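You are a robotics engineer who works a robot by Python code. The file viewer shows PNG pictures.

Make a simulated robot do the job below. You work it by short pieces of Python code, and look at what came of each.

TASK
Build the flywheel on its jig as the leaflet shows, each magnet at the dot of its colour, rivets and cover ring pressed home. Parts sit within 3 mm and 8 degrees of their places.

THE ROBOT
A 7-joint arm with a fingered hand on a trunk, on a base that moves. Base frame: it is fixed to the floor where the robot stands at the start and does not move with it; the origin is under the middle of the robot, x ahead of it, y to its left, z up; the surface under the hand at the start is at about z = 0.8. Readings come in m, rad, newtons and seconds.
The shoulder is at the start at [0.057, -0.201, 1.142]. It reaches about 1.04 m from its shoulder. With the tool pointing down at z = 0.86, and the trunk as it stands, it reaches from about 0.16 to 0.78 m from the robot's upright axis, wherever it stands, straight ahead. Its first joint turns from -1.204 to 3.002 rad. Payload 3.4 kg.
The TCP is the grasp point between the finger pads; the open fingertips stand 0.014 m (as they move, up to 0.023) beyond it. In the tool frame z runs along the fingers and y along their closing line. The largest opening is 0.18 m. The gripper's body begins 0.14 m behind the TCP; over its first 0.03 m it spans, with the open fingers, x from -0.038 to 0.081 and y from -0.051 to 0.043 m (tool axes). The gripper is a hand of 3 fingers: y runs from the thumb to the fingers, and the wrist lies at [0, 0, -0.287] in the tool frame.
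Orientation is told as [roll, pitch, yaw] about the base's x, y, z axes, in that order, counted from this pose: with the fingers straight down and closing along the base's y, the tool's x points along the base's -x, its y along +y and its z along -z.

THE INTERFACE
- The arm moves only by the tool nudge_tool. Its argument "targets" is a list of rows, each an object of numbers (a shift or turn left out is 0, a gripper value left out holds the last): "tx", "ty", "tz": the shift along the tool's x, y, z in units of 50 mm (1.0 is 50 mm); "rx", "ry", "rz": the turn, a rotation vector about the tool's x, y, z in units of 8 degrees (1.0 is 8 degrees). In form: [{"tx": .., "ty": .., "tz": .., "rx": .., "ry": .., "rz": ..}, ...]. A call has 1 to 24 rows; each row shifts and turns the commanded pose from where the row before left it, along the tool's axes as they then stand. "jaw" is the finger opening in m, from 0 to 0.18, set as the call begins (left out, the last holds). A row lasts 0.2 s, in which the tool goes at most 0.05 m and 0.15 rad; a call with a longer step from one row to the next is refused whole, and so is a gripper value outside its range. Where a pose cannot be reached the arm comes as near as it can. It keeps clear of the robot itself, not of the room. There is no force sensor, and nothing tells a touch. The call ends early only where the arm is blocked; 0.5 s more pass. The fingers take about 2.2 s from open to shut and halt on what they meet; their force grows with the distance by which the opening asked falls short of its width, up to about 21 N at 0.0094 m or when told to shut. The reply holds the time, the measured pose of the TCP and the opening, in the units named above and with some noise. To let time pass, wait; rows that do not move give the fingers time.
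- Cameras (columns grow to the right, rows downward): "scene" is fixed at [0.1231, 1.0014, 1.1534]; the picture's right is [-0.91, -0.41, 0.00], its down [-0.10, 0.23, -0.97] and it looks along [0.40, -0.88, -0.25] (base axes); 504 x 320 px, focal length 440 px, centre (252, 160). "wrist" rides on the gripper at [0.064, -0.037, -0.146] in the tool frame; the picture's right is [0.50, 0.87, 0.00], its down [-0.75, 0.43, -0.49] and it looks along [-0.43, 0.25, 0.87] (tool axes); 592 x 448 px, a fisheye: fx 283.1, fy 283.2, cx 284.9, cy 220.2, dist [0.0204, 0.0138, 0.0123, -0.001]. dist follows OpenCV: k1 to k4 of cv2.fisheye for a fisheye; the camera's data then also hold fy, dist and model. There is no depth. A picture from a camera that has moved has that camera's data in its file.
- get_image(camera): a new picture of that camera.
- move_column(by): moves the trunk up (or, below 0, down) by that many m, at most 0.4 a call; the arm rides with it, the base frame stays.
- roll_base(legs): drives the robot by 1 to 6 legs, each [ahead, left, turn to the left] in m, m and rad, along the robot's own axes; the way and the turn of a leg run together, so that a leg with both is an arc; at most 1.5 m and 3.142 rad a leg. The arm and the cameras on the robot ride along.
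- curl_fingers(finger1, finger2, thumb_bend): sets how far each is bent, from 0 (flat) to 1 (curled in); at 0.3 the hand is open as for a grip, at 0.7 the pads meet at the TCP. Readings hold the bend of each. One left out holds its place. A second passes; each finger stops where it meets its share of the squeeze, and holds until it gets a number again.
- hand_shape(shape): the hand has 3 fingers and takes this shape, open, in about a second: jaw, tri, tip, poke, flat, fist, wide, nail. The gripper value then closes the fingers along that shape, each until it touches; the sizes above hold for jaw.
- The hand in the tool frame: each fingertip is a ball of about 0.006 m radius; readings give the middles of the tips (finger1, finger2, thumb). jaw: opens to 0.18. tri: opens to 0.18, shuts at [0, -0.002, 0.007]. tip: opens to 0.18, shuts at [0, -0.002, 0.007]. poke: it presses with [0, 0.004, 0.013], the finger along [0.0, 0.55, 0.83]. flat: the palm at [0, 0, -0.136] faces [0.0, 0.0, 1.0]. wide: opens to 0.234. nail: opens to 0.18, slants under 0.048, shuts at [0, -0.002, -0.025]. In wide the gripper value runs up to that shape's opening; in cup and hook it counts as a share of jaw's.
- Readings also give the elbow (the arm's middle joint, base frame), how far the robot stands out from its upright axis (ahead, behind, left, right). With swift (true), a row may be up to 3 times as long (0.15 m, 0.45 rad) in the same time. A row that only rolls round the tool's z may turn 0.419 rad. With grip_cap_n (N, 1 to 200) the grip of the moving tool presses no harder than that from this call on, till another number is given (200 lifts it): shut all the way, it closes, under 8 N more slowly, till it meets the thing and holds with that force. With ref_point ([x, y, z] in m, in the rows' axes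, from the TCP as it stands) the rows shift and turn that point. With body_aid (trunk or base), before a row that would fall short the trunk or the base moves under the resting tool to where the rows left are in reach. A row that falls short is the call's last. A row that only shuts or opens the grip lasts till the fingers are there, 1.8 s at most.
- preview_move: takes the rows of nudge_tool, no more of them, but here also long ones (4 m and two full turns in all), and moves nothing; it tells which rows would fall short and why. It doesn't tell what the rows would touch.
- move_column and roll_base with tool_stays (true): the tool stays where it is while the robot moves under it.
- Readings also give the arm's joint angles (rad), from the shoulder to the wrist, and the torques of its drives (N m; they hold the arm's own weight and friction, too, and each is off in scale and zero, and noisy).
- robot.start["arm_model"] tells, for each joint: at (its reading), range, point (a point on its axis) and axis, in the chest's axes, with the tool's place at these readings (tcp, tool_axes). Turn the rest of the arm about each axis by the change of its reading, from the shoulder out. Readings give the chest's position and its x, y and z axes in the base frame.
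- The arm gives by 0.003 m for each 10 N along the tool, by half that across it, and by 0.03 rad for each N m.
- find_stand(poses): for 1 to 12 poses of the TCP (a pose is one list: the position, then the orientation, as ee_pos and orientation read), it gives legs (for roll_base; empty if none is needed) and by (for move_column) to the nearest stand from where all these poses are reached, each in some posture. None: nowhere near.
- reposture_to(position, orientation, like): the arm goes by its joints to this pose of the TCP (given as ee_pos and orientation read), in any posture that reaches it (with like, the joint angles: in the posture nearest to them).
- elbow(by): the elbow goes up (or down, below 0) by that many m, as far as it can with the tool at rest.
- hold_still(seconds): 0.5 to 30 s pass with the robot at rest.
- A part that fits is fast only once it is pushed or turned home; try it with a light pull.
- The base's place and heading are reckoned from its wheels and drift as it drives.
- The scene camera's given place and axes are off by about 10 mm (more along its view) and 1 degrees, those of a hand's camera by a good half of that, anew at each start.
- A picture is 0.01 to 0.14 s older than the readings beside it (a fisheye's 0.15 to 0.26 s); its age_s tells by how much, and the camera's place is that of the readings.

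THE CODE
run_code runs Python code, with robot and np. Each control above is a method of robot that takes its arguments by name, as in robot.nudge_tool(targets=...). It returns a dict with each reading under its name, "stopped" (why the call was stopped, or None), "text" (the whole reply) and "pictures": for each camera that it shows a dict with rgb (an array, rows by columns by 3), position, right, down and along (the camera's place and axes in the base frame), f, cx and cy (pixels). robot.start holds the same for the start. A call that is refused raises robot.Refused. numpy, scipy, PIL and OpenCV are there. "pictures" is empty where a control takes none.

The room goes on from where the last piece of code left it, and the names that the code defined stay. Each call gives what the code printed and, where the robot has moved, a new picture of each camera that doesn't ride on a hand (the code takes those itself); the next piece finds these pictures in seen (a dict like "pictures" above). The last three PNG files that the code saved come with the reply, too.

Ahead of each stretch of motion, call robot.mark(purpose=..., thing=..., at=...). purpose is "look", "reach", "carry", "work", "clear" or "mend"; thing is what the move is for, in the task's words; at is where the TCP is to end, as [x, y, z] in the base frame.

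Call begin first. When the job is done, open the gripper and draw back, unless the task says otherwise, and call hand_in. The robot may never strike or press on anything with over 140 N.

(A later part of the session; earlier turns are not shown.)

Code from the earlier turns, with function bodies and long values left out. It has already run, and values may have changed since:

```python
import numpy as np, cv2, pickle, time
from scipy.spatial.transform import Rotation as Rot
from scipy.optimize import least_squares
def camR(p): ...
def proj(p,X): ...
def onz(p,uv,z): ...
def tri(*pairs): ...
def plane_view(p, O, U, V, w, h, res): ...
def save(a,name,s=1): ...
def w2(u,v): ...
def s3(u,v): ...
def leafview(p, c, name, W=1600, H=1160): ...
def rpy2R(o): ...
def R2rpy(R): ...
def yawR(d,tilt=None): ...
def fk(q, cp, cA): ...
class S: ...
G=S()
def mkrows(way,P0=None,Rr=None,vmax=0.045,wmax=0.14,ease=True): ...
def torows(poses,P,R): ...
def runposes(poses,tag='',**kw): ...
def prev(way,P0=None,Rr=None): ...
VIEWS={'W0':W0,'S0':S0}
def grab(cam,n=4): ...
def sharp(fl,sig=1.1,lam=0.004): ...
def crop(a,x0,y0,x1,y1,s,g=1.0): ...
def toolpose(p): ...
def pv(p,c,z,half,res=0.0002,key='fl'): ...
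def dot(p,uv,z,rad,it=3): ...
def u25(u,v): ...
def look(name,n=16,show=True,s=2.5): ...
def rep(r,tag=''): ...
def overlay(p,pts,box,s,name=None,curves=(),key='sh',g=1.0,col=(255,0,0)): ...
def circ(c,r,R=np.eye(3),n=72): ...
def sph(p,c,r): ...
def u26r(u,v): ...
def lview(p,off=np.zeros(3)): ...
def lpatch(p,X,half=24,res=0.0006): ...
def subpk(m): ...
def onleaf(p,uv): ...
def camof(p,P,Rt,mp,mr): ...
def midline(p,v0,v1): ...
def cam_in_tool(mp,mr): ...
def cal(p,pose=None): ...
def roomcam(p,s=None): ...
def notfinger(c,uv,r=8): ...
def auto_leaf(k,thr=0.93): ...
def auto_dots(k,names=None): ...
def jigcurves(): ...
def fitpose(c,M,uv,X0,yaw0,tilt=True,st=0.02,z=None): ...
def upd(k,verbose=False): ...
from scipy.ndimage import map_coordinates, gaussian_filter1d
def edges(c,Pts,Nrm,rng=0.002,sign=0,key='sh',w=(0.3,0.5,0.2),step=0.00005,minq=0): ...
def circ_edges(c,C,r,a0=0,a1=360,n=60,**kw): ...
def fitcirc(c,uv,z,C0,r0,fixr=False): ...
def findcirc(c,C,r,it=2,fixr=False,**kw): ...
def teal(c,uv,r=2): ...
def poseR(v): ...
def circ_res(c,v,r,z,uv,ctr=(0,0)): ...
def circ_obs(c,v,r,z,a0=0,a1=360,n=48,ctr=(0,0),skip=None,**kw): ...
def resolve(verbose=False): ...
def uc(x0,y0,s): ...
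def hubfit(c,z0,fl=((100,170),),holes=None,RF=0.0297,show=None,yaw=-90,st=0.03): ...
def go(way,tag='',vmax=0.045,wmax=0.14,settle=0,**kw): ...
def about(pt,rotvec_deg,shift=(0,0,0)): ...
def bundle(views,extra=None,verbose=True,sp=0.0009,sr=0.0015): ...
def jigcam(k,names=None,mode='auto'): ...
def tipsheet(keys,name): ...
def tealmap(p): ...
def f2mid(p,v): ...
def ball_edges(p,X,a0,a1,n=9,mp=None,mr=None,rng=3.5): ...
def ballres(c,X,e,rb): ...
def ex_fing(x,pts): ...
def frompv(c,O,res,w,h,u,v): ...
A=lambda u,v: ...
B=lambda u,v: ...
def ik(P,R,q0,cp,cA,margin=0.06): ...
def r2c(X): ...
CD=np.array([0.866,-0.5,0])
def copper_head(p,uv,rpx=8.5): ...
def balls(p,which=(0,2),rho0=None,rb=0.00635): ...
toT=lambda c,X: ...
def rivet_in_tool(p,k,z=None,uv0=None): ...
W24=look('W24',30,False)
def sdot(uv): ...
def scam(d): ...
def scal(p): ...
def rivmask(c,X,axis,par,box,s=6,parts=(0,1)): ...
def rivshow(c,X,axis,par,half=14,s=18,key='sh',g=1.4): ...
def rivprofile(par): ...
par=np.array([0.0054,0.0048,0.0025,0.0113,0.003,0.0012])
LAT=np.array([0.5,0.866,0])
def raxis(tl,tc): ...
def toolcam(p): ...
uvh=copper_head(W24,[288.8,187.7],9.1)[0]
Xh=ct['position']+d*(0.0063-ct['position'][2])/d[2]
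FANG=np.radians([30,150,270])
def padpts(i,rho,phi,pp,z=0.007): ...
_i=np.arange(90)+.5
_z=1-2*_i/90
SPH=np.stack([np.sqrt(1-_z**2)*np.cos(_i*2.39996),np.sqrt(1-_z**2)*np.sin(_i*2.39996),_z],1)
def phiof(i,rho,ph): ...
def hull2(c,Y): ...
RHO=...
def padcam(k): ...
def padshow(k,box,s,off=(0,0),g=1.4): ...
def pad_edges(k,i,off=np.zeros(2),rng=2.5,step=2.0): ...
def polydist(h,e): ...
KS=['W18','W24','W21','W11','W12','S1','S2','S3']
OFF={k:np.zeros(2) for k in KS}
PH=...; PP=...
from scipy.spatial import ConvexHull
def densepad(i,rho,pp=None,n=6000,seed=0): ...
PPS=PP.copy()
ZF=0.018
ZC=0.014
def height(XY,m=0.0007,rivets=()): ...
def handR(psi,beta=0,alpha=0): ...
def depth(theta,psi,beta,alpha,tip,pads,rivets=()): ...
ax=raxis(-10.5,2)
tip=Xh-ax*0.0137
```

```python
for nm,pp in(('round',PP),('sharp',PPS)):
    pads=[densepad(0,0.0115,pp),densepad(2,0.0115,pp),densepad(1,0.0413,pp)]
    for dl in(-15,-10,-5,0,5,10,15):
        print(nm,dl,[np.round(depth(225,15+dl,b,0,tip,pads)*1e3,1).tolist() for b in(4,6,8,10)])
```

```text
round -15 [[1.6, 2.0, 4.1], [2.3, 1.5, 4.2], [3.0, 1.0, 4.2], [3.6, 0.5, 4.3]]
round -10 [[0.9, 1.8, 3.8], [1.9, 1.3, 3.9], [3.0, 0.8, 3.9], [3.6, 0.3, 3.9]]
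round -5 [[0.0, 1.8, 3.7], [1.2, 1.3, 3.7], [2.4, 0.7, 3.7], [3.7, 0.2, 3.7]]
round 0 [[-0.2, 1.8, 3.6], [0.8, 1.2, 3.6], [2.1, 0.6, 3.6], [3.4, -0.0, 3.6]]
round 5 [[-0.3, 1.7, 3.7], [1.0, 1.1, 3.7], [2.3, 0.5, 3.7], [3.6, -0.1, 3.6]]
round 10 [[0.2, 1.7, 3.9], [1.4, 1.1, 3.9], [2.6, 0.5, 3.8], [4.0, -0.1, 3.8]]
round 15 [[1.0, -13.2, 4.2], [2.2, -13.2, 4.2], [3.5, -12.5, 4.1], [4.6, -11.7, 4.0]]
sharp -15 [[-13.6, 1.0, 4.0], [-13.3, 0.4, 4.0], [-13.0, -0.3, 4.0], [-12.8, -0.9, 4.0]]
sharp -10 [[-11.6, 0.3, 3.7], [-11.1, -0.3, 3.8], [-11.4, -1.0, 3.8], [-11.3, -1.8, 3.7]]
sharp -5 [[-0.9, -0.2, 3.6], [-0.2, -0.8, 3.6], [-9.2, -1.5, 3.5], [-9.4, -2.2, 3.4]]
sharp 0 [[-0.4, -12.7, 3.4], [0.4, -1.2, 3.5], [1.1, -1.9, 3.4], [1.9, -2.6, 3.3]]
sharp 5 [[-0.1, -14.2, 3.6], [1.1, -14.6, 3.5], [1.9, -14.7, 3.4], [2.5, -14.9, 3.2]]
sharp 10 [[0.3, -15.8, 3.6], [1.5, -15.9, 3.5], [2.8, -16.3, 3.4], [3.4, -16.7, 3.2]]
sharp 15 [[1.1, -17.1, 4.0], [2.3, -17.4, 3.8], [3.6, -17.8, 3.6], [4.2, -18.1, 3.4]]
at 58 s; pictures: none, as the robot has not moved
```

```python
G.tc=np.array([-0.0001,0.0062,0.0002])
def hole(theta): return G.jig[:3]+0.0217*np.array([np.cos(np.radians(theta+0.3)),np.sin(np.radians(theta+0.3)),0])+[0,0,ZF]
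Rh=handR(-79,4.5,-1.5); H=hole(135)
T=H+[0,0,0.027]-Rh@tip-G.tc; print(T)
robot.mark(purpose='carry',thing='rivet',at=(T-[0,0,0.029]).tolist())
r=go([((G.P+T)/2+[0,0,0.014],handR(-77,2.5,-1),0.035),(T+[0.012,0.012,0.013],Rh,0.03),(T+[0,0,0.005],None,0.012),(T,None)],'over hole',settle=2)
W25=look('W25',20)
c=jigcam('W25')
```

```text
[0.41490678 0.00286179 0.87381265]
over hole t=60.4 pos=[0.4171 0.0062 0.8747] err_mm=[2.2 3.3 0.9] rpy=[  4.6   0.9 -78.6] rerr=[-0.09 -0.01  0.35] w=0.0033 stop=None
   q [2.028, 1.405, -1.857, 2.169, 1.599, -1.497, 0.562] tips [[0.0092, 0.0052, 0.0071], [-0.0354, 0.021, 0.0069], [-0.0001, -0.0106, 0.0073]] bend [0.68, 0.54, 0.68]
W25 cam-tool [0.4167 0.0045 0.8734] minus cmd [ 1.78  1.62 -0.44] [-0.13 -0.02  0.24]
W25 ['L4', 'L6', 'L11', 'L13', 'L14', 'Rl', 'Yn', 'Wn'] d [0.3 0.2 0.7] [ 0.01  0.02 -0.04] res 0.62 tool-cmd [-0.7  5.6  0.2]
at 60 s; pictures: scene, W25.png
```

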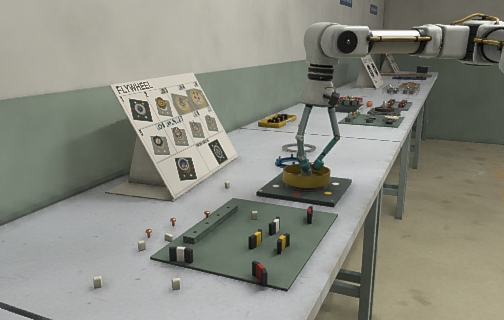

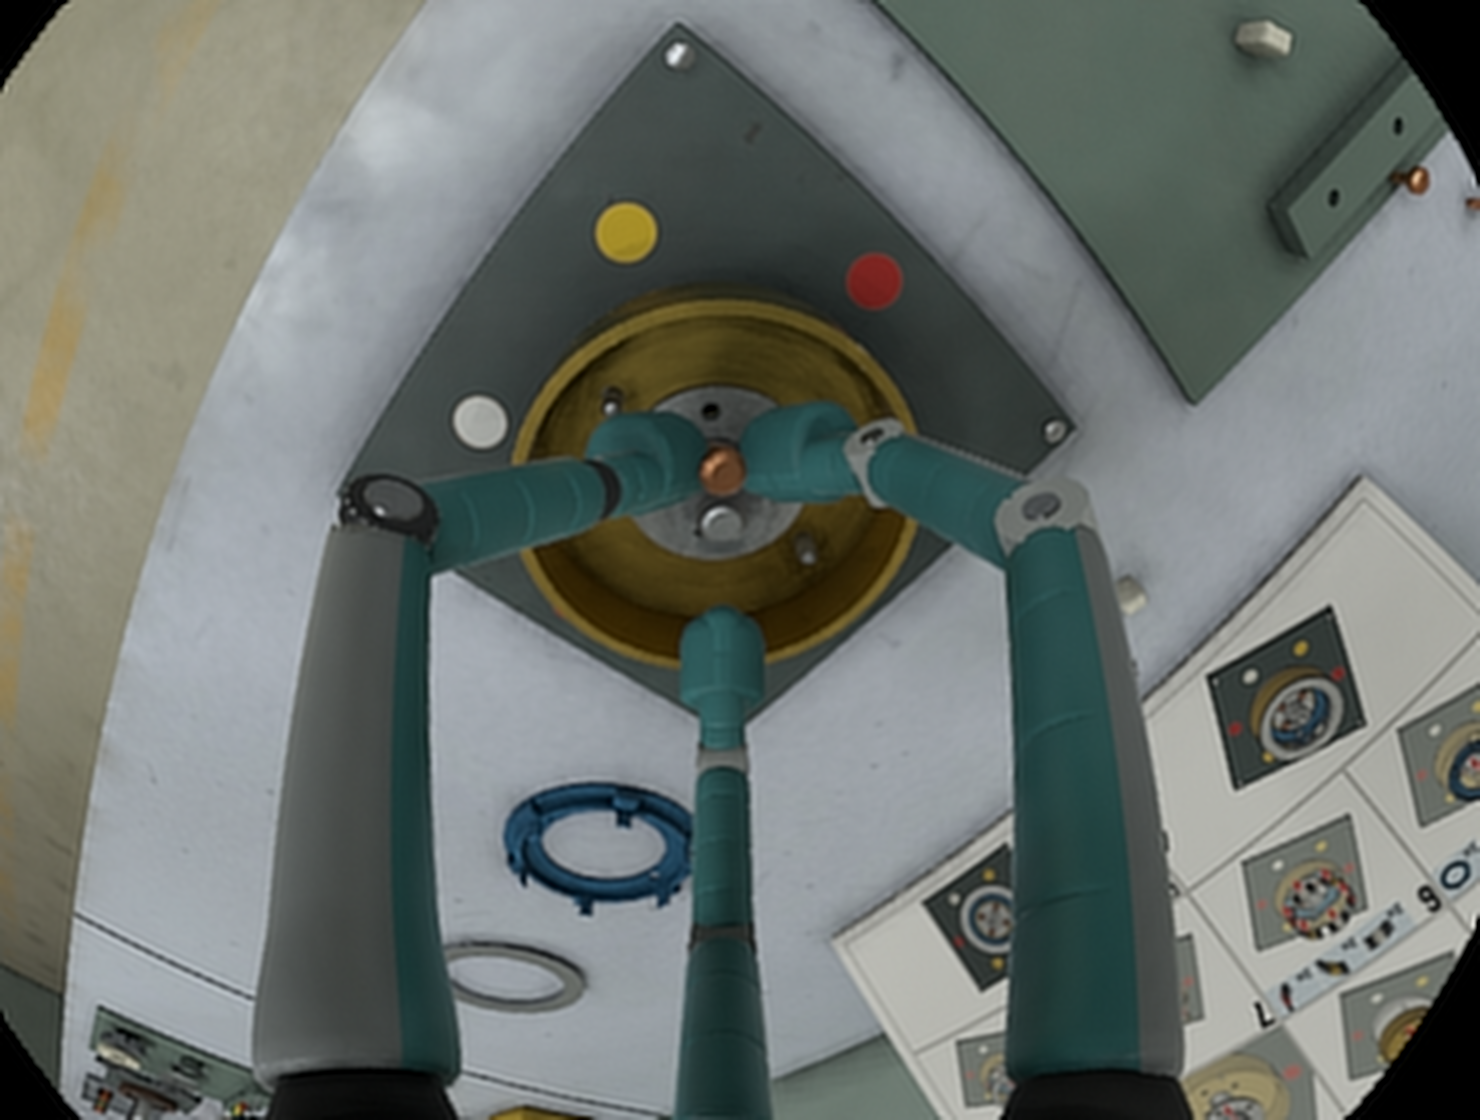

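```python
def hole_vs_tip(k,theta,tip,uv0=None,show='a.png'):
    c=G.cams[k]; H=hole(theta); uv,rr=dot(c,proj(c,H) if uv0 is None else uv0,H[2],0.0028); Hm=onz(c,uv,H[2]); P,Rt=c['tool']; X=P+Rt@tip
    print('hole meas-model',np.round((Hm-H)*1e3,2),'r',round(rr*1e3,2),'hole-tip',np.round((Hm-X)*1e3,2),'model-tip',np.round((H-X)*1e3,2))
    return Hm,X
Hm,X=hole_vs_tip('W25',135,tip)
print(copper_head(W25,[288.8,187.7],9.1)[:3],uvh)
c=G.cams['W25']; jc=G.jig[:3]
print('post',(onz(c,u25(720,523),jc[2]+0.047)-jc)*1e3, findcirc(c,jc+[0,0,0.039],0.0552,rng=0.0015,sign=1,n=120), findcirc(c,jc+[0,0,ZF],0.0296,rng=0.0015,sign=-1,w=(0,0,1),n=90), jc)
W25['sh']=sharp(W25['fl'],1.15,0.004); c['sh']=W25['sh']
a=overlay(c,[Hm,X,np.r_[X[:2],Hm[2]]],(240,145,340,235),9,curves=[circ(jc+[0,0,ZF],0.0296),circ(jc+[0,0,0.041],0.0139)],g=1.6)
b=rivshow(toolcam(W25),Xh,ax,par,half=18,s=22.5,g=1.6)
save(np.hstack([a,b]),'a.png')
```

```text
hole meas-model [0.09 0.19 0.  ] r 2.46 hole-tip [  0.74   0.89 -27.03] model-tip [  0.65   0.7  -27.03]
(array([288.78271115, 188.27638851]), np.float64(9.099004592431244), np.float64(1.0070488884575695)) [288.8242977  187.75295763]
post [-0.74678067 -0.28130464 47.        ] (array([ 0.42574279, -0.00283217,  0.84795657]), np.float64(0.055191807631413625), np.float64(0.00010325728425033404)) (array([ 0.42616103, -0.00271039,  0.82695657]), np.float64(0.029410095995320785), np.float64(0.00012647355756200893)) [ 0.42583773 -0.00271113  0.80895657]
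Traceback (most recent call last):
  File "code64", line 12, in <module>
    b=rivshow(toolcam(W25),Xh,ax,par,half=18,s=22.5,g=1.6)
  File "code57", line 27, in rivshow
    im=np.ascontiguousarray(crop(c[key],*box,s,g)); m,h=rivmask(c,X,axis,par,box,s)
                                                        ~~~~~~~^^^^^^^^^^^^^^^^^^^^
  File "code57", line 18, in rivmask
    x0,y0,x1,y1=box; m=np.zeros(((y1-y0)*s,(x1-x0)*s),np.uint8); a=np.asarray(axis,float); a/=np.linalg.norm(a)
                       ~~~~~~~~^^^^^^^^^^^^^^^^^^^^^^^^^^^^^^^^
TypeError: 'numpy.float64' object cannot be interpreted as an integer
at 60 s; pictures: none, as the robot has not moved
```

```python
T=G.P+[0.0007,0.0008,-0.022]
r=go([(T+[0,0,0.016],None),(T+[0,0,0.002],None,0.007),(T,None)],'near hole',settle=2)
W26=look('W26',24,False); W26['sh']=sharp(W26['fl'],1.15,0.004)
c=jigcam('W26')
def holeshow(k,theta,Xh,ax):
    c=G.cams[k]; P,Rt=c['tool']; X=P+Rt@(Xh-ax*0.0137); H=hole(theta); jc=G.jig[:3]
    print('hole-tip mm',np.round((H-X)*1e3,2),'head px',np.round(copper_head(VIEWS[k],proj(toolcam(VIEWS[k]),Xh),9.1)[0]-proj(toolcam(VIEWS[k]),Xh),2))
    a=overlay(c,[],(240,145,340,235),9,curves=[circ(jc+[0,0,ZF],0.0296),circ(jc+[0,0,0.041],0.0139)],g=1.6)
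    uv=np.round(proj(c,X)).astype(int); box=(uv[0]-18,uv[1]-20,uv[0]+18,uv[1]+25)
    b=overlay(c,[H,np.r_[X[:2],H[2]]],box,18,curves=[circ(H,0.0027)],g=1.8)
    for q in rivmask(c,P+Rt@Xh,Rt@ax,par,box,18)[1]: cv2.polylines(b,[np.round(q*16).astype(np.int32)],True,(0,255,0),1,cv2.LINE_AA,4)
    save(np.hstack([a,b]),'a.png'); save(crop(c['sh'],*box,18,1.8),'b.png'); return H-X
e=holeshow('W26',135,Xh,ax); print(r['joint torques'],G.log[-2][3]['joint torques'])
```

```text
near hole t=61.9 pos=[0.4175 0.0053 0.854 ] err_mm=[1.9 1.6 2.2] rpy=[  4.6   0.9 -78.6] rerr=[-0.09 -0.01  0.35] w=0.0033 stop=None
   q [2.0, 1.4, -1.904, 2.169, 1.559, -1.442, 0.567] tips [[0.0092, 0.0052, 0.0071], [-0.0354, 0.021, 0.0069], [-0.0001, -0.0106, 0.0073]] bend [0.68, 0.54, 0.68]
W26 cam-tool [0.4171 0.0073 0.8517] minus cmd [ 1.53  3.62 -0.1 ] [-0.13  0.04  0.25]
W26 ['L4', 'L6', 'L11', 'L14', 'Rl', 'Yn', 'Wn'] d [-0.2 -1.5 -0.2] [ 0.04  0.04 -0.04] res 0.62 tool-cmd [-1.5  5.9 -0.3]
hole-tip mm [ 0.71 -0.48 -4.54] head px [-0.02  0.42]
[6.3, -5.06, 13.04, -0.16, -0.77, 0.24, 0.12] [6.1, -5.13, 12.94, 0.22, -0.71, 0.17, 0.21]
at 62 s; pictures: scene, a.png, b.png
```

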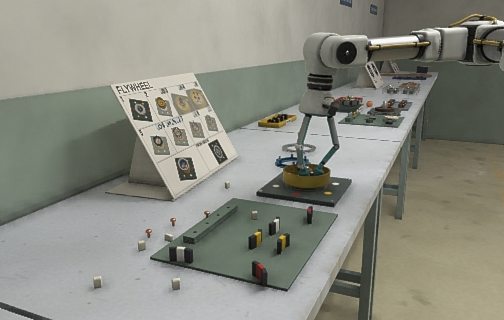

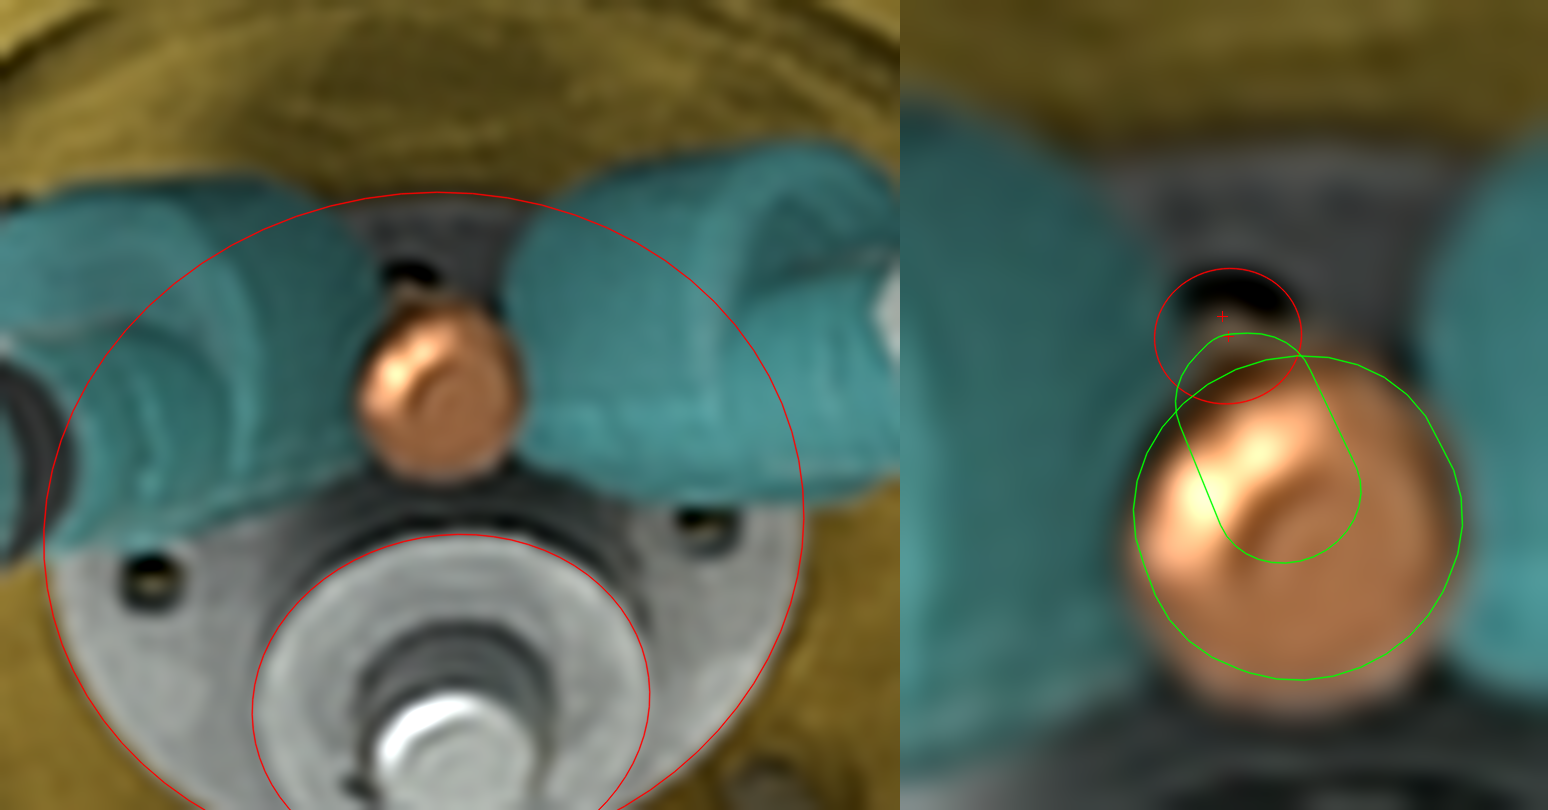

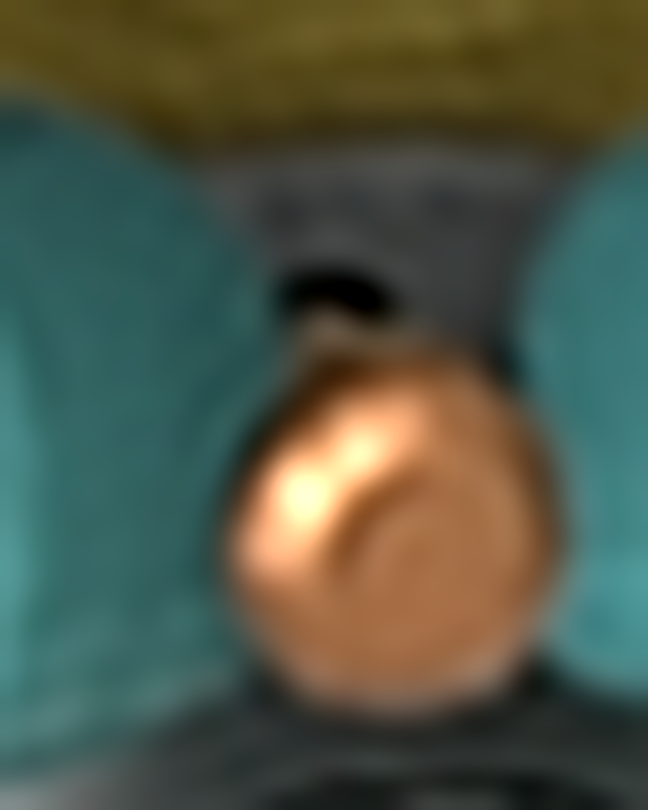

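```python
T=G.P+[0.0006,-0.0004,-0.0063]
r=go([(T+[0,0,0.004],None),(T,None,0.002)],'into hole',settle=2)
W27=look('W27',24,False); W27['sh']=sharp(W27['fl'],1.15,0.004)
c=jigcam('W27')
e=holeshow('W27',135,Xh,ax); print(r['joint torques'],G.log[-2][3]['joint torques'])
```

```text
into hole t=63.2 pos=[0.4171 0.006  0.8467] err_mm=[0.9 2.7 1.2] rpy=[  4.6   0.9 -78.6] rerr=[-0.09 -0.01  0.35] w=0.0033 stop=None
   q [1.988, 1.401, -1.908, 2.166, 1.546, -1.429, 0.565] tips [[0.0092, 0.0052, 0.0071], [-0.0354, 0.021, 0.0069], [-0.0001, -0.0106, 0.0073]] bend [0.68, 0.54, 0.68]
W27 cam-tool [0.4165 0.0053 0.8454] minus cmd [ 0.27  2.03 -0.11] [-0.1   0.12  0.2 ]
W27 ['L4', 'L6', 'L11', 'L14', 'Rl', 'Yn'] d [ 0.9 -0.5  0.3] [ 0.01 -0.08 -0.02] res 0.22 tool-cmd [-1.6  5.3  0.2]
hole-tip mm [0.27 0.5  1.32] head px [-0.    0.23]
[6.22, -4.88, 13.08, 0.03, -0.69, 0.25, 0.14] [6.3, -5.06, 13.04, -0.16, -0.77, 0.24, 0.12]
at 63 s; pictures: scene, a.png, b.png
```

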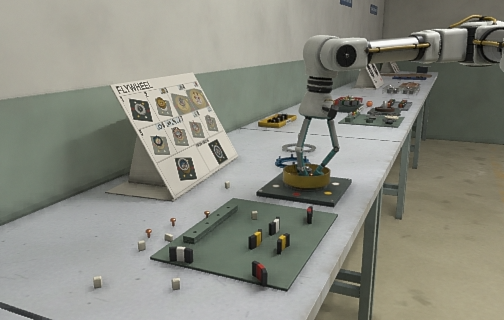

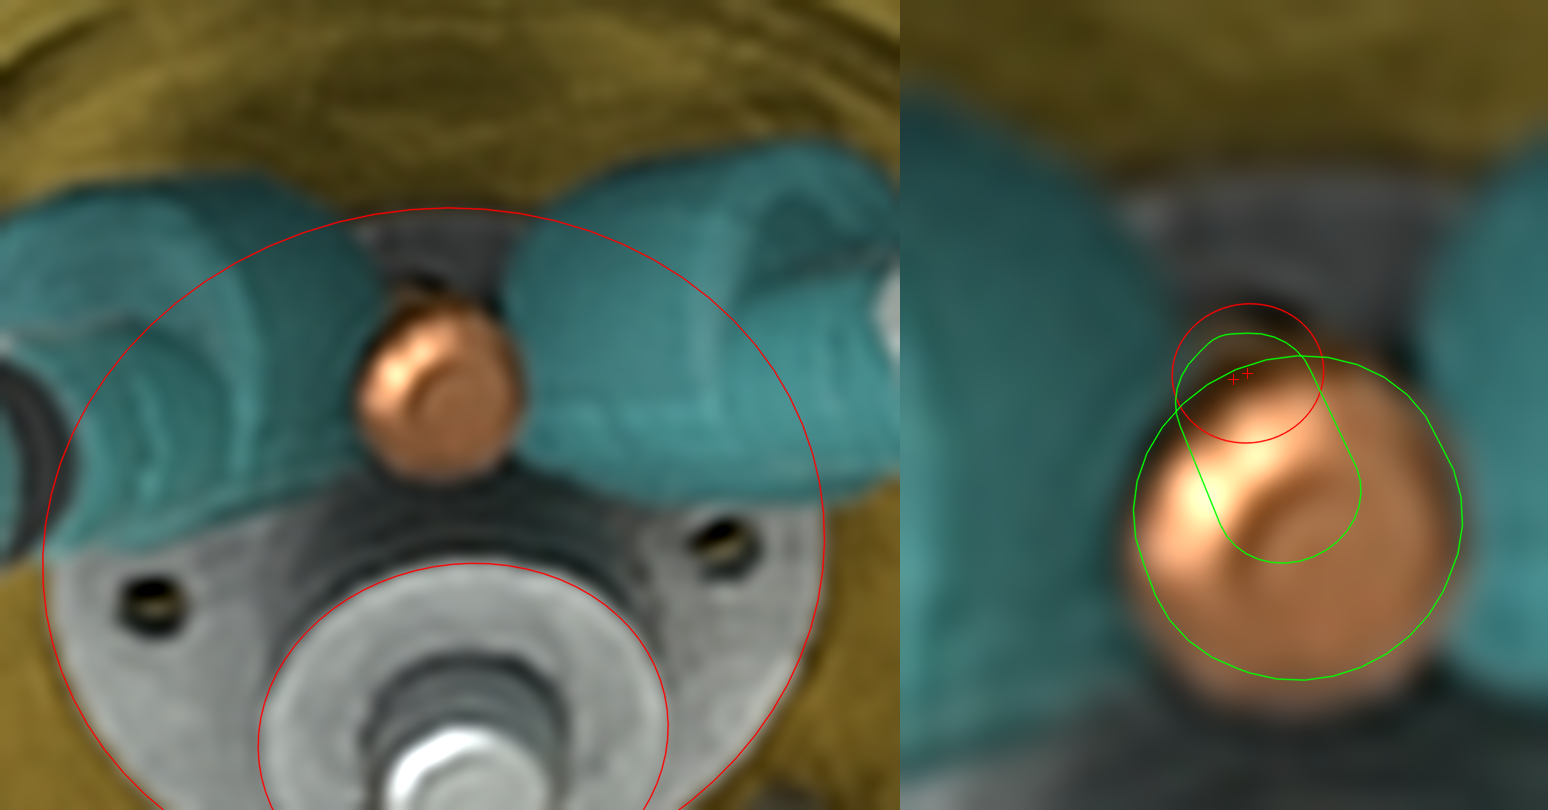

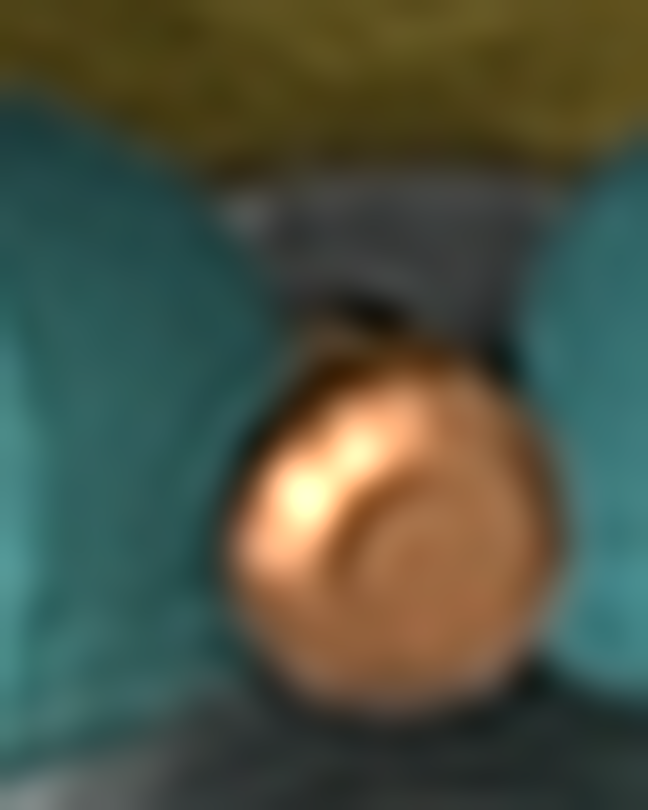

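```python
T=G.P+[0.0002,0.0003,-0.002]
r=go([(T,None,0.0011)],'deeper',settle=2)
W28=look('W28',20,False); W28['sh']=sharp(W28['fl'],1.15,0.004)
c=jigcam('W28')
e=holeshow('W28',135,Xh,ax); print(r['joint torques'],G.log[-2][3]['joint torques'])
```

```text
deeper t=64.6 pos=[0.4185 0.0063 0.8477] err_mm=[2.1 2.7 4.2] rpy=[  4.6   0.9 -78.6] rerr=[-0.09 -0.01  0.35] w=0.0037 stop=None
   q [1.984, 1.398, -1.908, 2.164, 1.545, -1.428, 0.564] tips [[0.0088, 0.0053, 0.0076], [-0.0354, 0.021, 0.0069], [-0.0001, -0.0106, 0.0073]] bend [0.68, 0.54, 0.68]
W28 cam-tool [0.4197 0.0065 0.8456] minus cmd [3.31 2.97 2.13] [-0.19 -0.03  0.27]
W28 ['L4', 'L6', 'L11', 'L14', 'Rl', 'Yn'] d [-1.5 -1.3 -0.8] [ 0.03  0.   -0.07] res 0.31 tool-cmd [-1.   5.5  1.3]
hole-tip mm [-0.61  0.09  2.17] head px [-0.45 -0.39]
[5.12, -4.37, 11.02, 0.13, -0.28, -0.15, 0.14] [6.22, -4.88, 13.08, 0.03, -0.69, 0.25, 0.14]
at 65 s; pictures: scene, a.png, b.png
```

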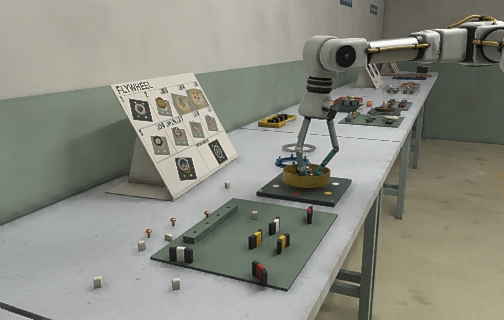

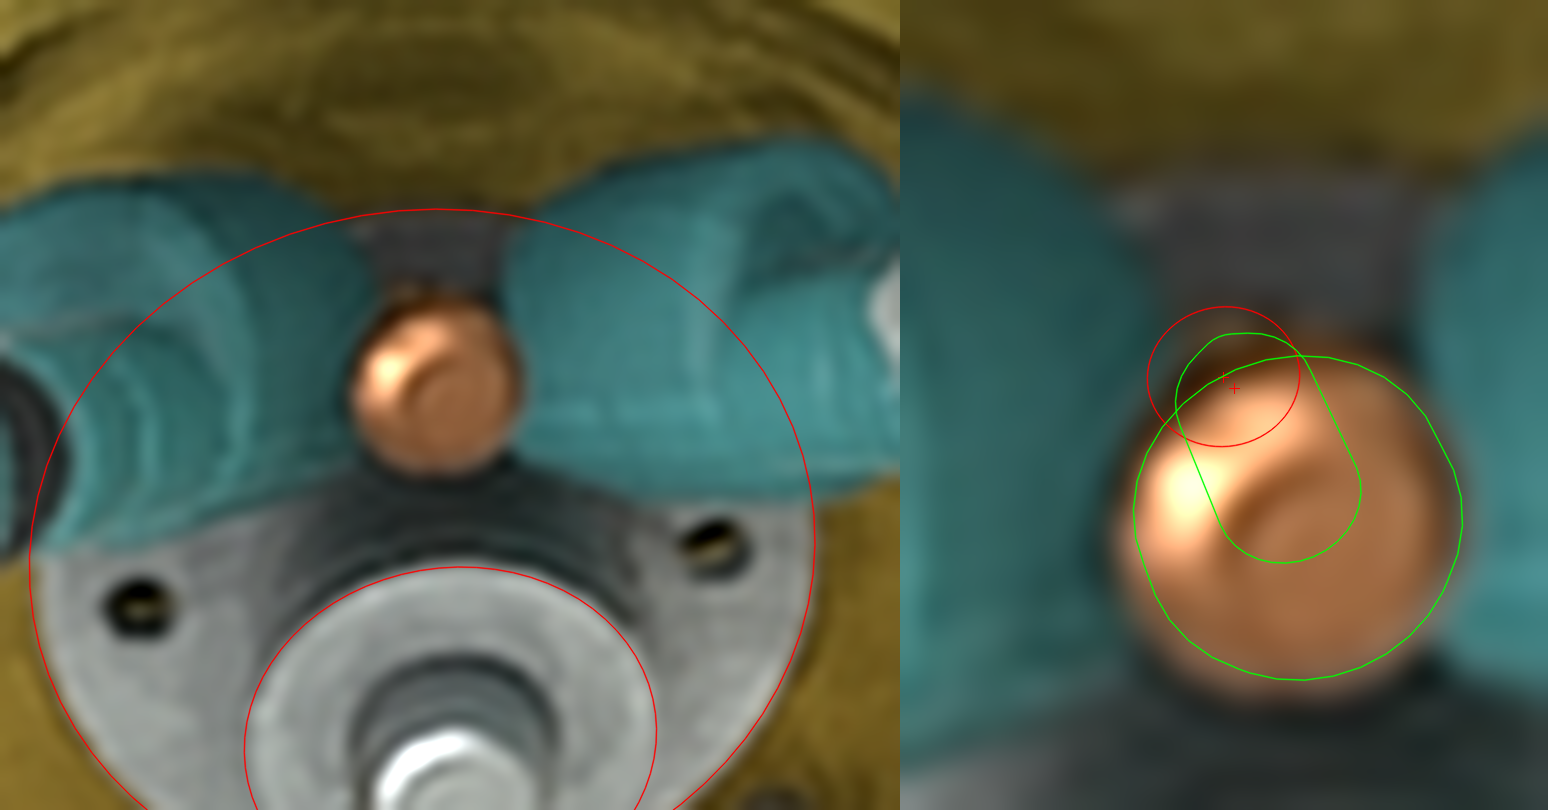

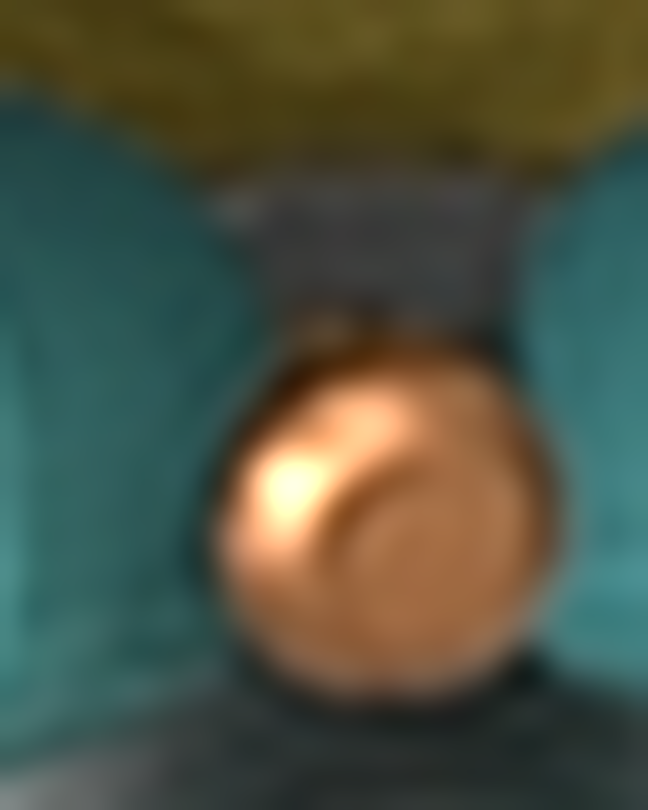

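```python
r=go([(G.P+[0,0,0.0009],None)],'ease')
r=robot.curl_fingers(finger1=0.666,thumb_bend=0.666); rep(r,'release')
W29=look('W29',20,False); W29['sh']=sharp(W29['fl'],1.15,0.004)
c=jigcam('W29'); H=hole(135); jc=G.jig[:3]
a=overlay(c,[H+[0,0,z] for z in(0.0024,0.007,0.012)],(240,145,340,235),12,'a.png',curves=[circ(jc+[0,0,ZF],0.0296),circ(jc+[0,0,0.041],0.0139)],g=1.6)
print(r['joint torques'],copper_head(W29,[287,183],8.5)[:3])
```

```text
ease t=65.8 pos=[0.4182 0.0063 0.8476] err_mm=[1.8 2.7 3.2] rpy=[  4.6   0.9 -78.6] rerr=[-0.09 -0.01  0.35] w=0.0043 stop=None
   q [1.984, 1.398, -1.908, 2.166, 1.545, -1.428, 0.565] tips [[0.0119, 0.0051, 0.0076], [-0.0354, 0.021, 0.0069], [-0.0001, -0.0106, 0.0073]] bend [0.68, 0.54, 0.68]
release t=67.2 pos=[0.4177 0.0059 0.848 ] err_mm=[1.3 2.3 3.6] rpy=[  4.6   0.9 -78.6] rerr=[-0.09 -0.01  0.35] w=0.0116 stop=None
   q [1.984, 1.398, -1.906, 2.166, 1.546, -1.428, 0.565] tips [[0.0137, 0.0077, 0.0067], [-0.0354, 0.021, 0.0069], [-0.0002, -0.015, 0.0073]] bend [0.66, 0.54, 0.66]
W29 cam-tool [0.4182 0.0067 0.8463] minus cmd [1.81 3.15 1.9 ] [-0.15 -0.04  0.33]
W29 ['L4', 'L6', 'L11', 'L14', 'Rl', 'Yn'] d [-0.2 -0.9 -1.2] [ 0.03  0.02 -0.12] res 0.18 tool-cmd [-1.2  6.1  0.7]
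[5.03, -4.61, 10.89, 0.18, -0.05, -0.37, 0.13] (array([289.2692388, 186.9432369]), np.float64(12.857997243256575), np.float64(1.0103742356190897))
at 67 s; pictures: scene, a.png
```

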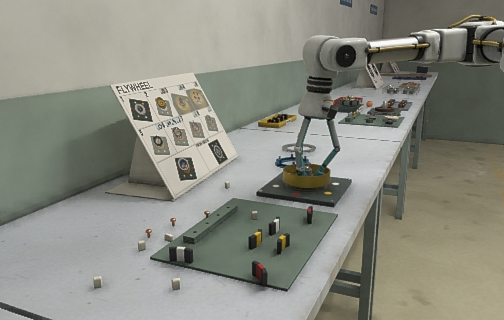

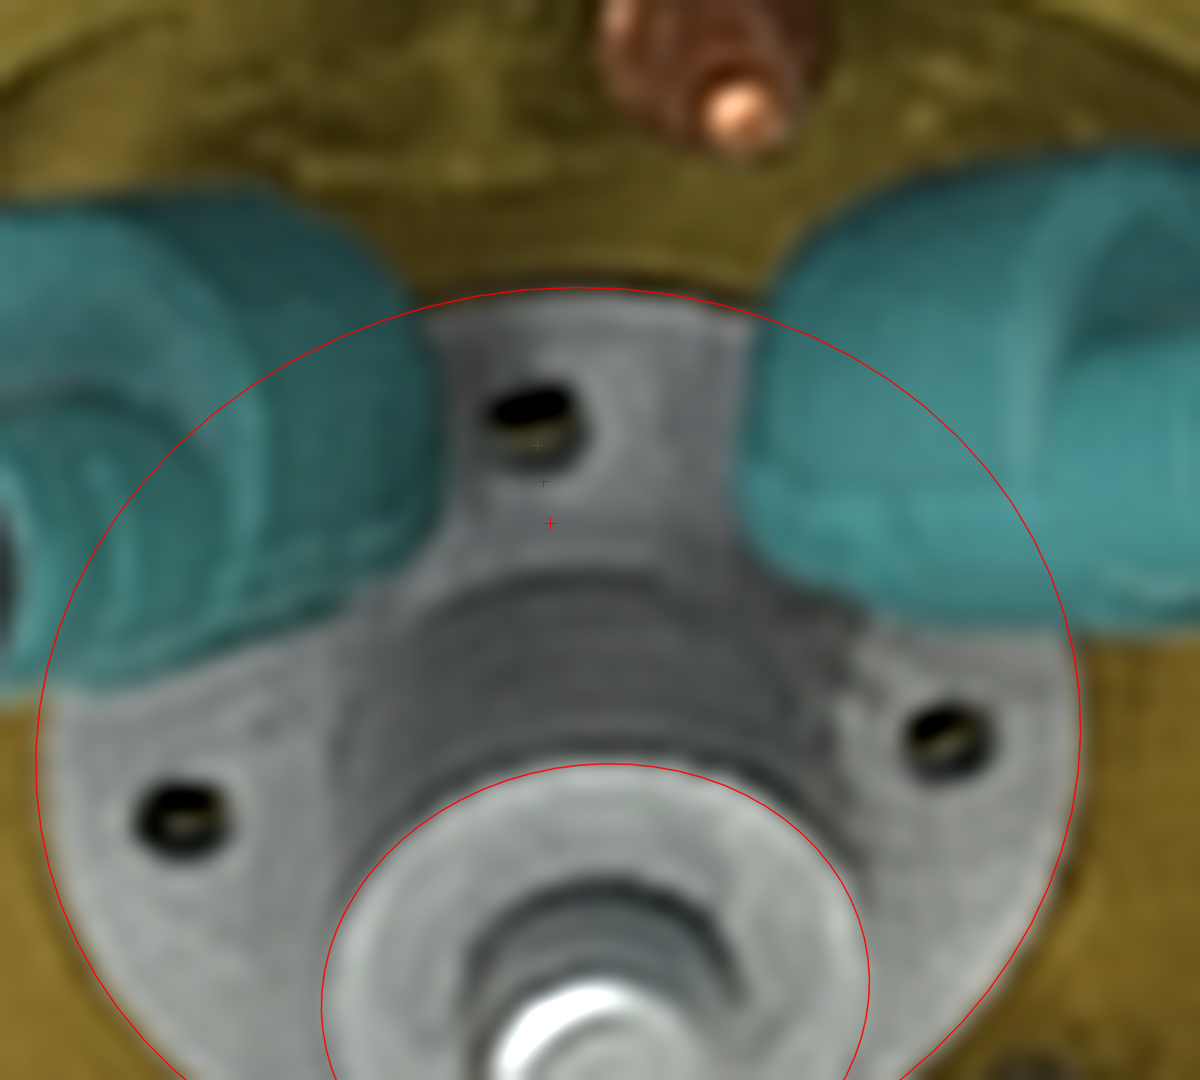

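```python
save(crop(W29['sh'],180,90,400,270,7,1.5),'a.png')
for k in('W27','W28','W29'): print(k,VIEWS[k]['read']['joint torques'])
print([(l[0],l[3]['joint torques']) for l in G.log[-7:]])
W29b=grab('wrist',60); W29['fl']=(W29['fl']*20+W29b['fl']*60)/80; W29['sh']=sharp(W29['fl'],1.15,0.002); G.cams['W29']['sh']=W29['sh']; G.cams['W29']['fl']=W29['fl']
save(np.hstack([crop(W29['sh'],278,126,322,170,16,1.8),crop(W29['sh'],264,158,308,202,16,1.8)]),'b.png')
```

```text
W27 [6.22, -4.88, 13.08, 0.03, -0.69, 0.25, 0.14]
W28 [5.12, -4.37, 11.02, 0.13, -0.28, -0.15, 0.14]
W29 [5.03, -4.61, 10.89, 0.18, -0.05, -0.37, 0.13]
[('lift', [16.03, -2.26, 12.96, -1.09, -0.73, 0.19, 0.19]), ('over hole', [6.1, -5.13, 12.94, 0.22, -0.71, 0.17, 0.21]), ('near hole', [6.3, -5.06, 13.04, -0.16, -0.77, 0.24, 0.12]), ('into hole', [6.22, -4.88, 13.08, 0.03, -0.69, 0.25, 0.14]), ('deeper', [5.12, -4.37, 11.02, 0.13, -0.28, -0.15, 0.14]), ('ease', [5.06, -4.98, 11.43, 1.06, -0.35, 0.23, 0.22]), ('release', [5.03, -4.61, 10.89, 0.18, -0.05, -0.37, 0.13])]
at 67 s; pictures: a.png, b.png
```

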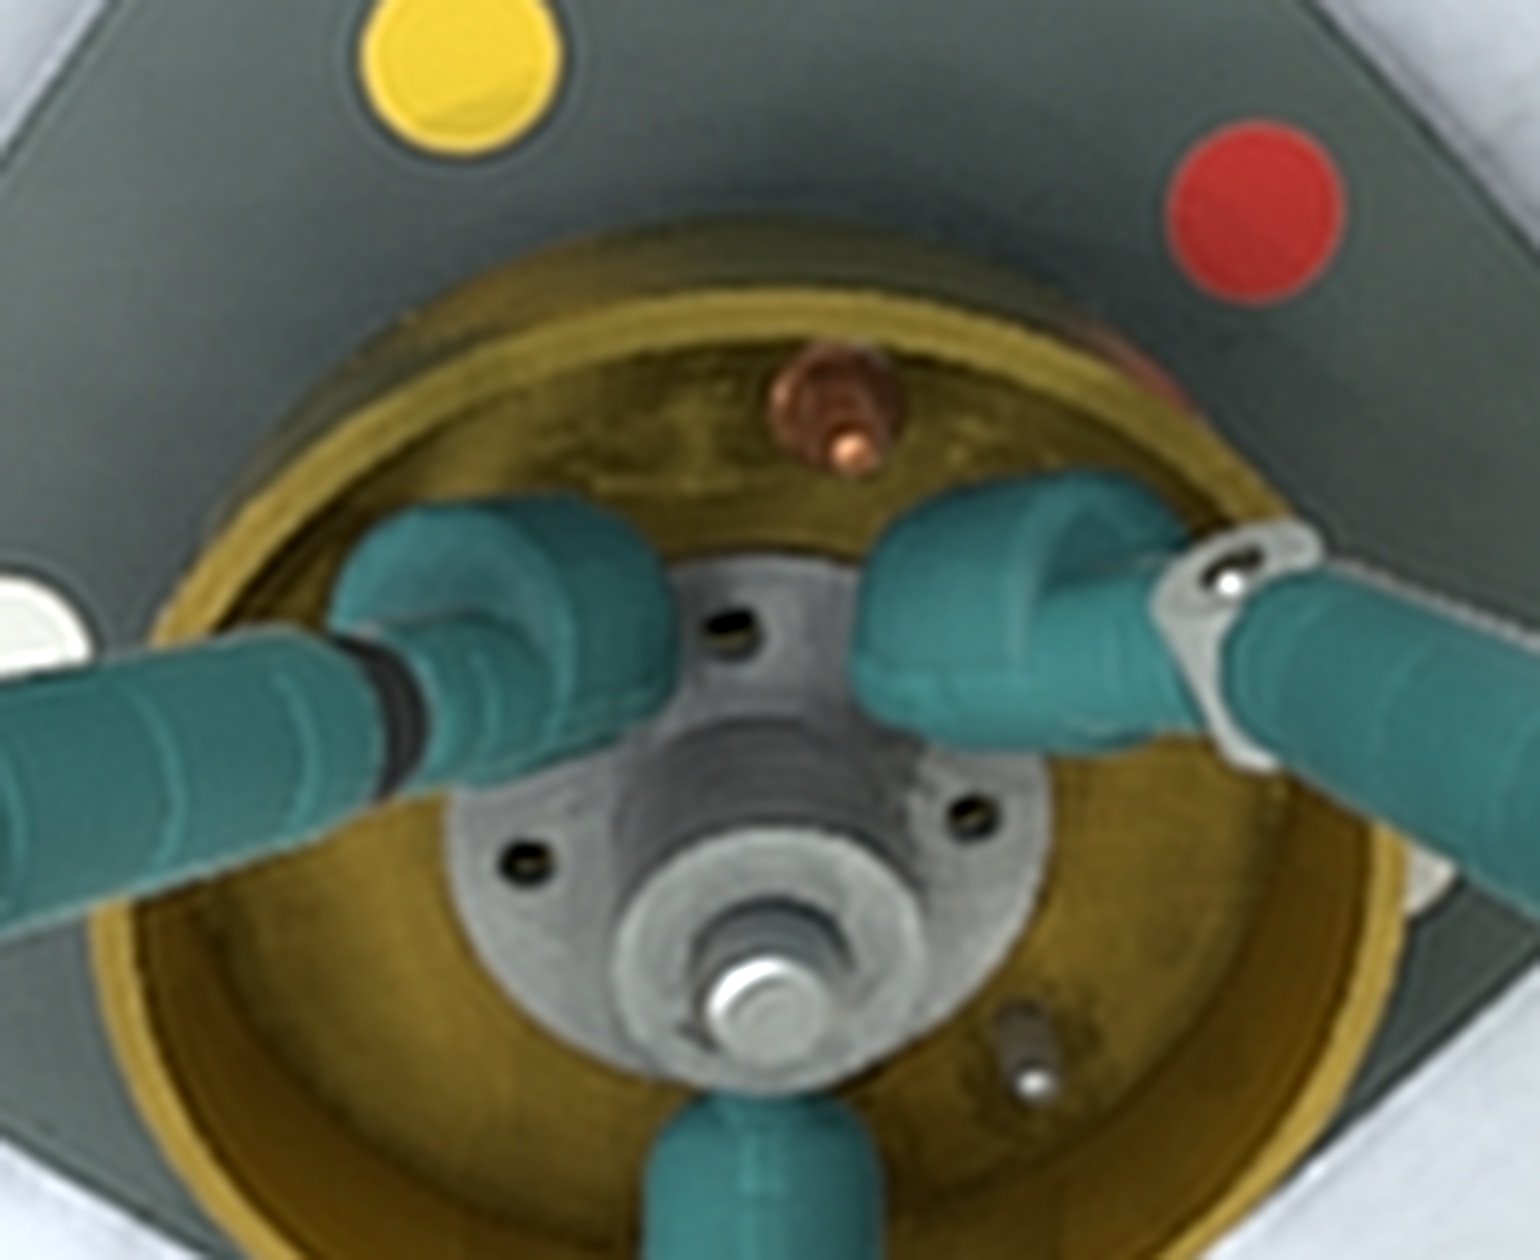

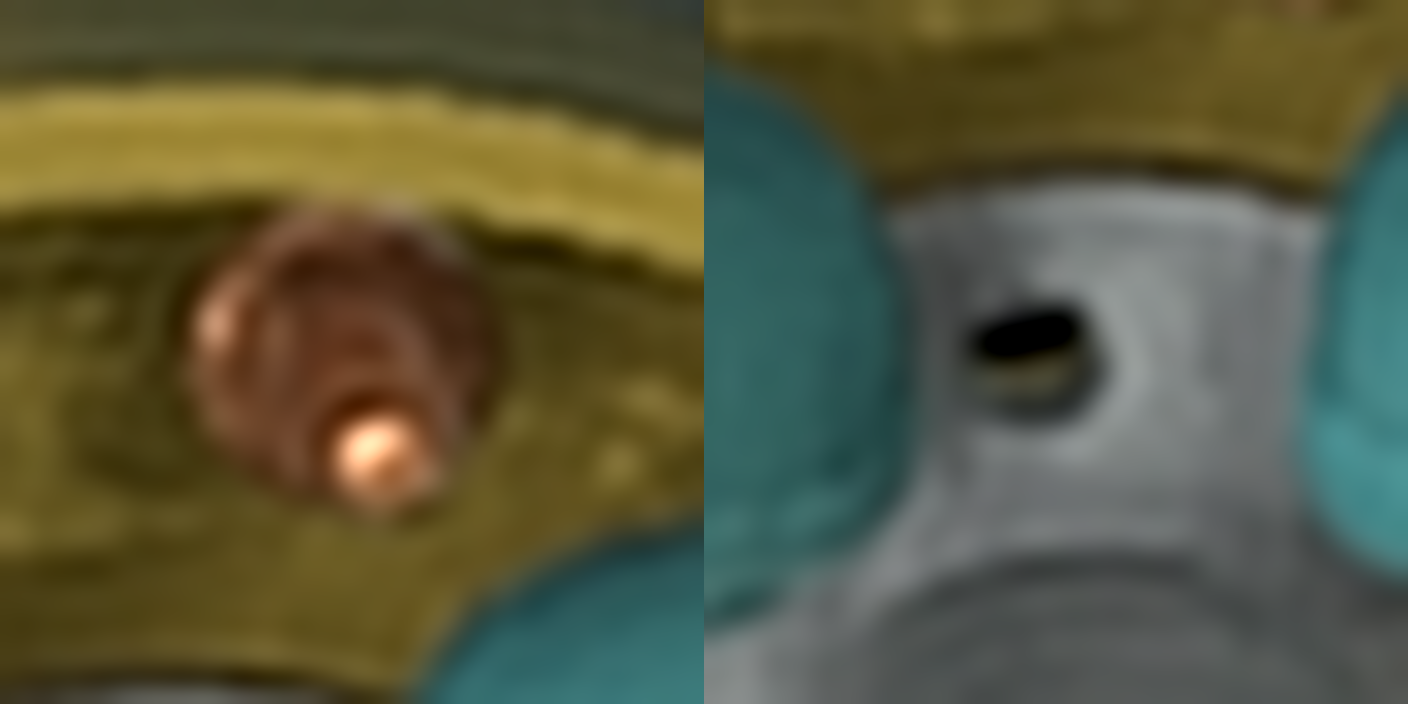

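```python
c=G.cams['W29']; jc=G.jig[:3]; U=uc(278,126,16)
for z in(0.013,0.014,0.015):
    a=onz(c,U(343,357),jc[2]+z+0.0026); b=onz(c,U(383,462),jc[2]+z+0.0163); print(z,(a-jc)*1e3,(b-jc)*1e3)
FR=onz(c,U(343,357),jc[2]+ZC+0.0026); FR[2]=jc[2]+ZC; d=FR-jc; print(np.hypot(*d[:2]),np.degrees(np.arctan2(d[1],d[0])))
save(rivshow(c,FR+[0,0,0.0024],[0,0,-1],par,half=18,s=20,g=1.8),'a.png')
def sdist(X,rivets=()):
    """distance of points (jig frame) to the cup, hub and pins"""
    r=np.hypot(X[:,0],X[:,1]); z=X[:,2]
    def box(r0,r1,z1,rr=r):
        dr=np.maximum(r0-rr,rr-r1); dz=z-z1
        return np.where((dr>0)&(dz>0),np.hypot(dr,dz),np.maximum(dr,dz))
    D=[z,box(-1,0.059,ZC),box(0.0552,0.059,0.039),box(-1,0.0296,ZF),box(-1,0.0139,0.041),box(-1,0.007,0.048)]
    for s in(-1,1): D.append(box(-1,0.0025,0.024,np.hypot(X[:,0]-s*0.0397,X[:,1])))
    for a in rivets: D.append(box(-1,0.0055,ZF+0.005,np.hypot(X[:,0]-0.0217*np.cos(np.radians(a)),X[:,1]-0.0217*np.sin(np.radians(a)))))
    return np.min(D,0)
for rho in(0.0098,0.014):
    pads=[densepad(0,rho),densepad(2,rho)]
    res=[]
    for cd in range(0,360,10):
        for al in(10,0,-10,-20,-30):
            for be in(-6,0,3,6):
                R=handR(cd+150,be,al); pt=CD*0.0049+[0,0,0.007]
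                X0=d+[0,0,0.0130]
                res.append((round(min(sdist(X0+(Y[::3]-pt)@R.T).min() for Y in pads)*1e3,1),cd,al,be))
    res.sort(reverse=True); print(rho,res[:14])
```

```text
0.013 [-21.9025716   36.99468914  15.6       ] [-22.16666135  37.08689083  29.3       ]
0.014 [-22.19673124  37.14717336  16.6       ] [-22.48518391  37.25229327  30.3       ]
0.015 [-22.49089088  37.29965759  17.6       ] [-22.80370648  37.41769571  31.3       ]
0.04327363361797327 120.8597893098225
0.0098 [(np.float64(1.1), 300, 0, 6), (np.float64(1.1), 300, 0, 3), (np.float64(0.6), 300, -10, 3), (np.float64(0.5), 300, 0, 0), (np.float64(0.4), 300, -10, 6), (np.float64(0.3), 300, 10, 0), (np.float64(0.1), 300, 10, 3), (np.float64(0.1), 300, -20, 3), (np.float64(-0.0), 300, 10, 6), (np.float64(-0.2), 300, -10, 0), (np.float64(-0.3), 300, -20, 6), (np.float64(-0.4), 300, 10, -6), (np.float64(-0.5), 300, -30, 3), (np.float64(-0.7), 300, -20, 0)]
0.014 [(np.float64(1.4), 300, 0, 3), (np.float64(1.2), 300, 0, 6), (np.float64(0.8), 300, 0, 0), (np.float64(0.6), 300, -10, 3), (np.float64(0.0), 300, 10, 3), (np.float64(-0.1), 300, 10, 6), (np.float64(-0.1), 300, 10, 0), (np.float64(-0.1), 300, -10, 6), (np.float64(-0.2), 300, -20, 3), (np.float64(-0.3), 300, -10, 0), (np.float64(-0.4), 300, 10, -6), (np.float64(-1.0), 310, -10, 0), (np.float64(-1.1), 310, 0, -6), (np.float64(-1.1), 310, -10, 3)]
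at 67 s; pictures: a.png
```

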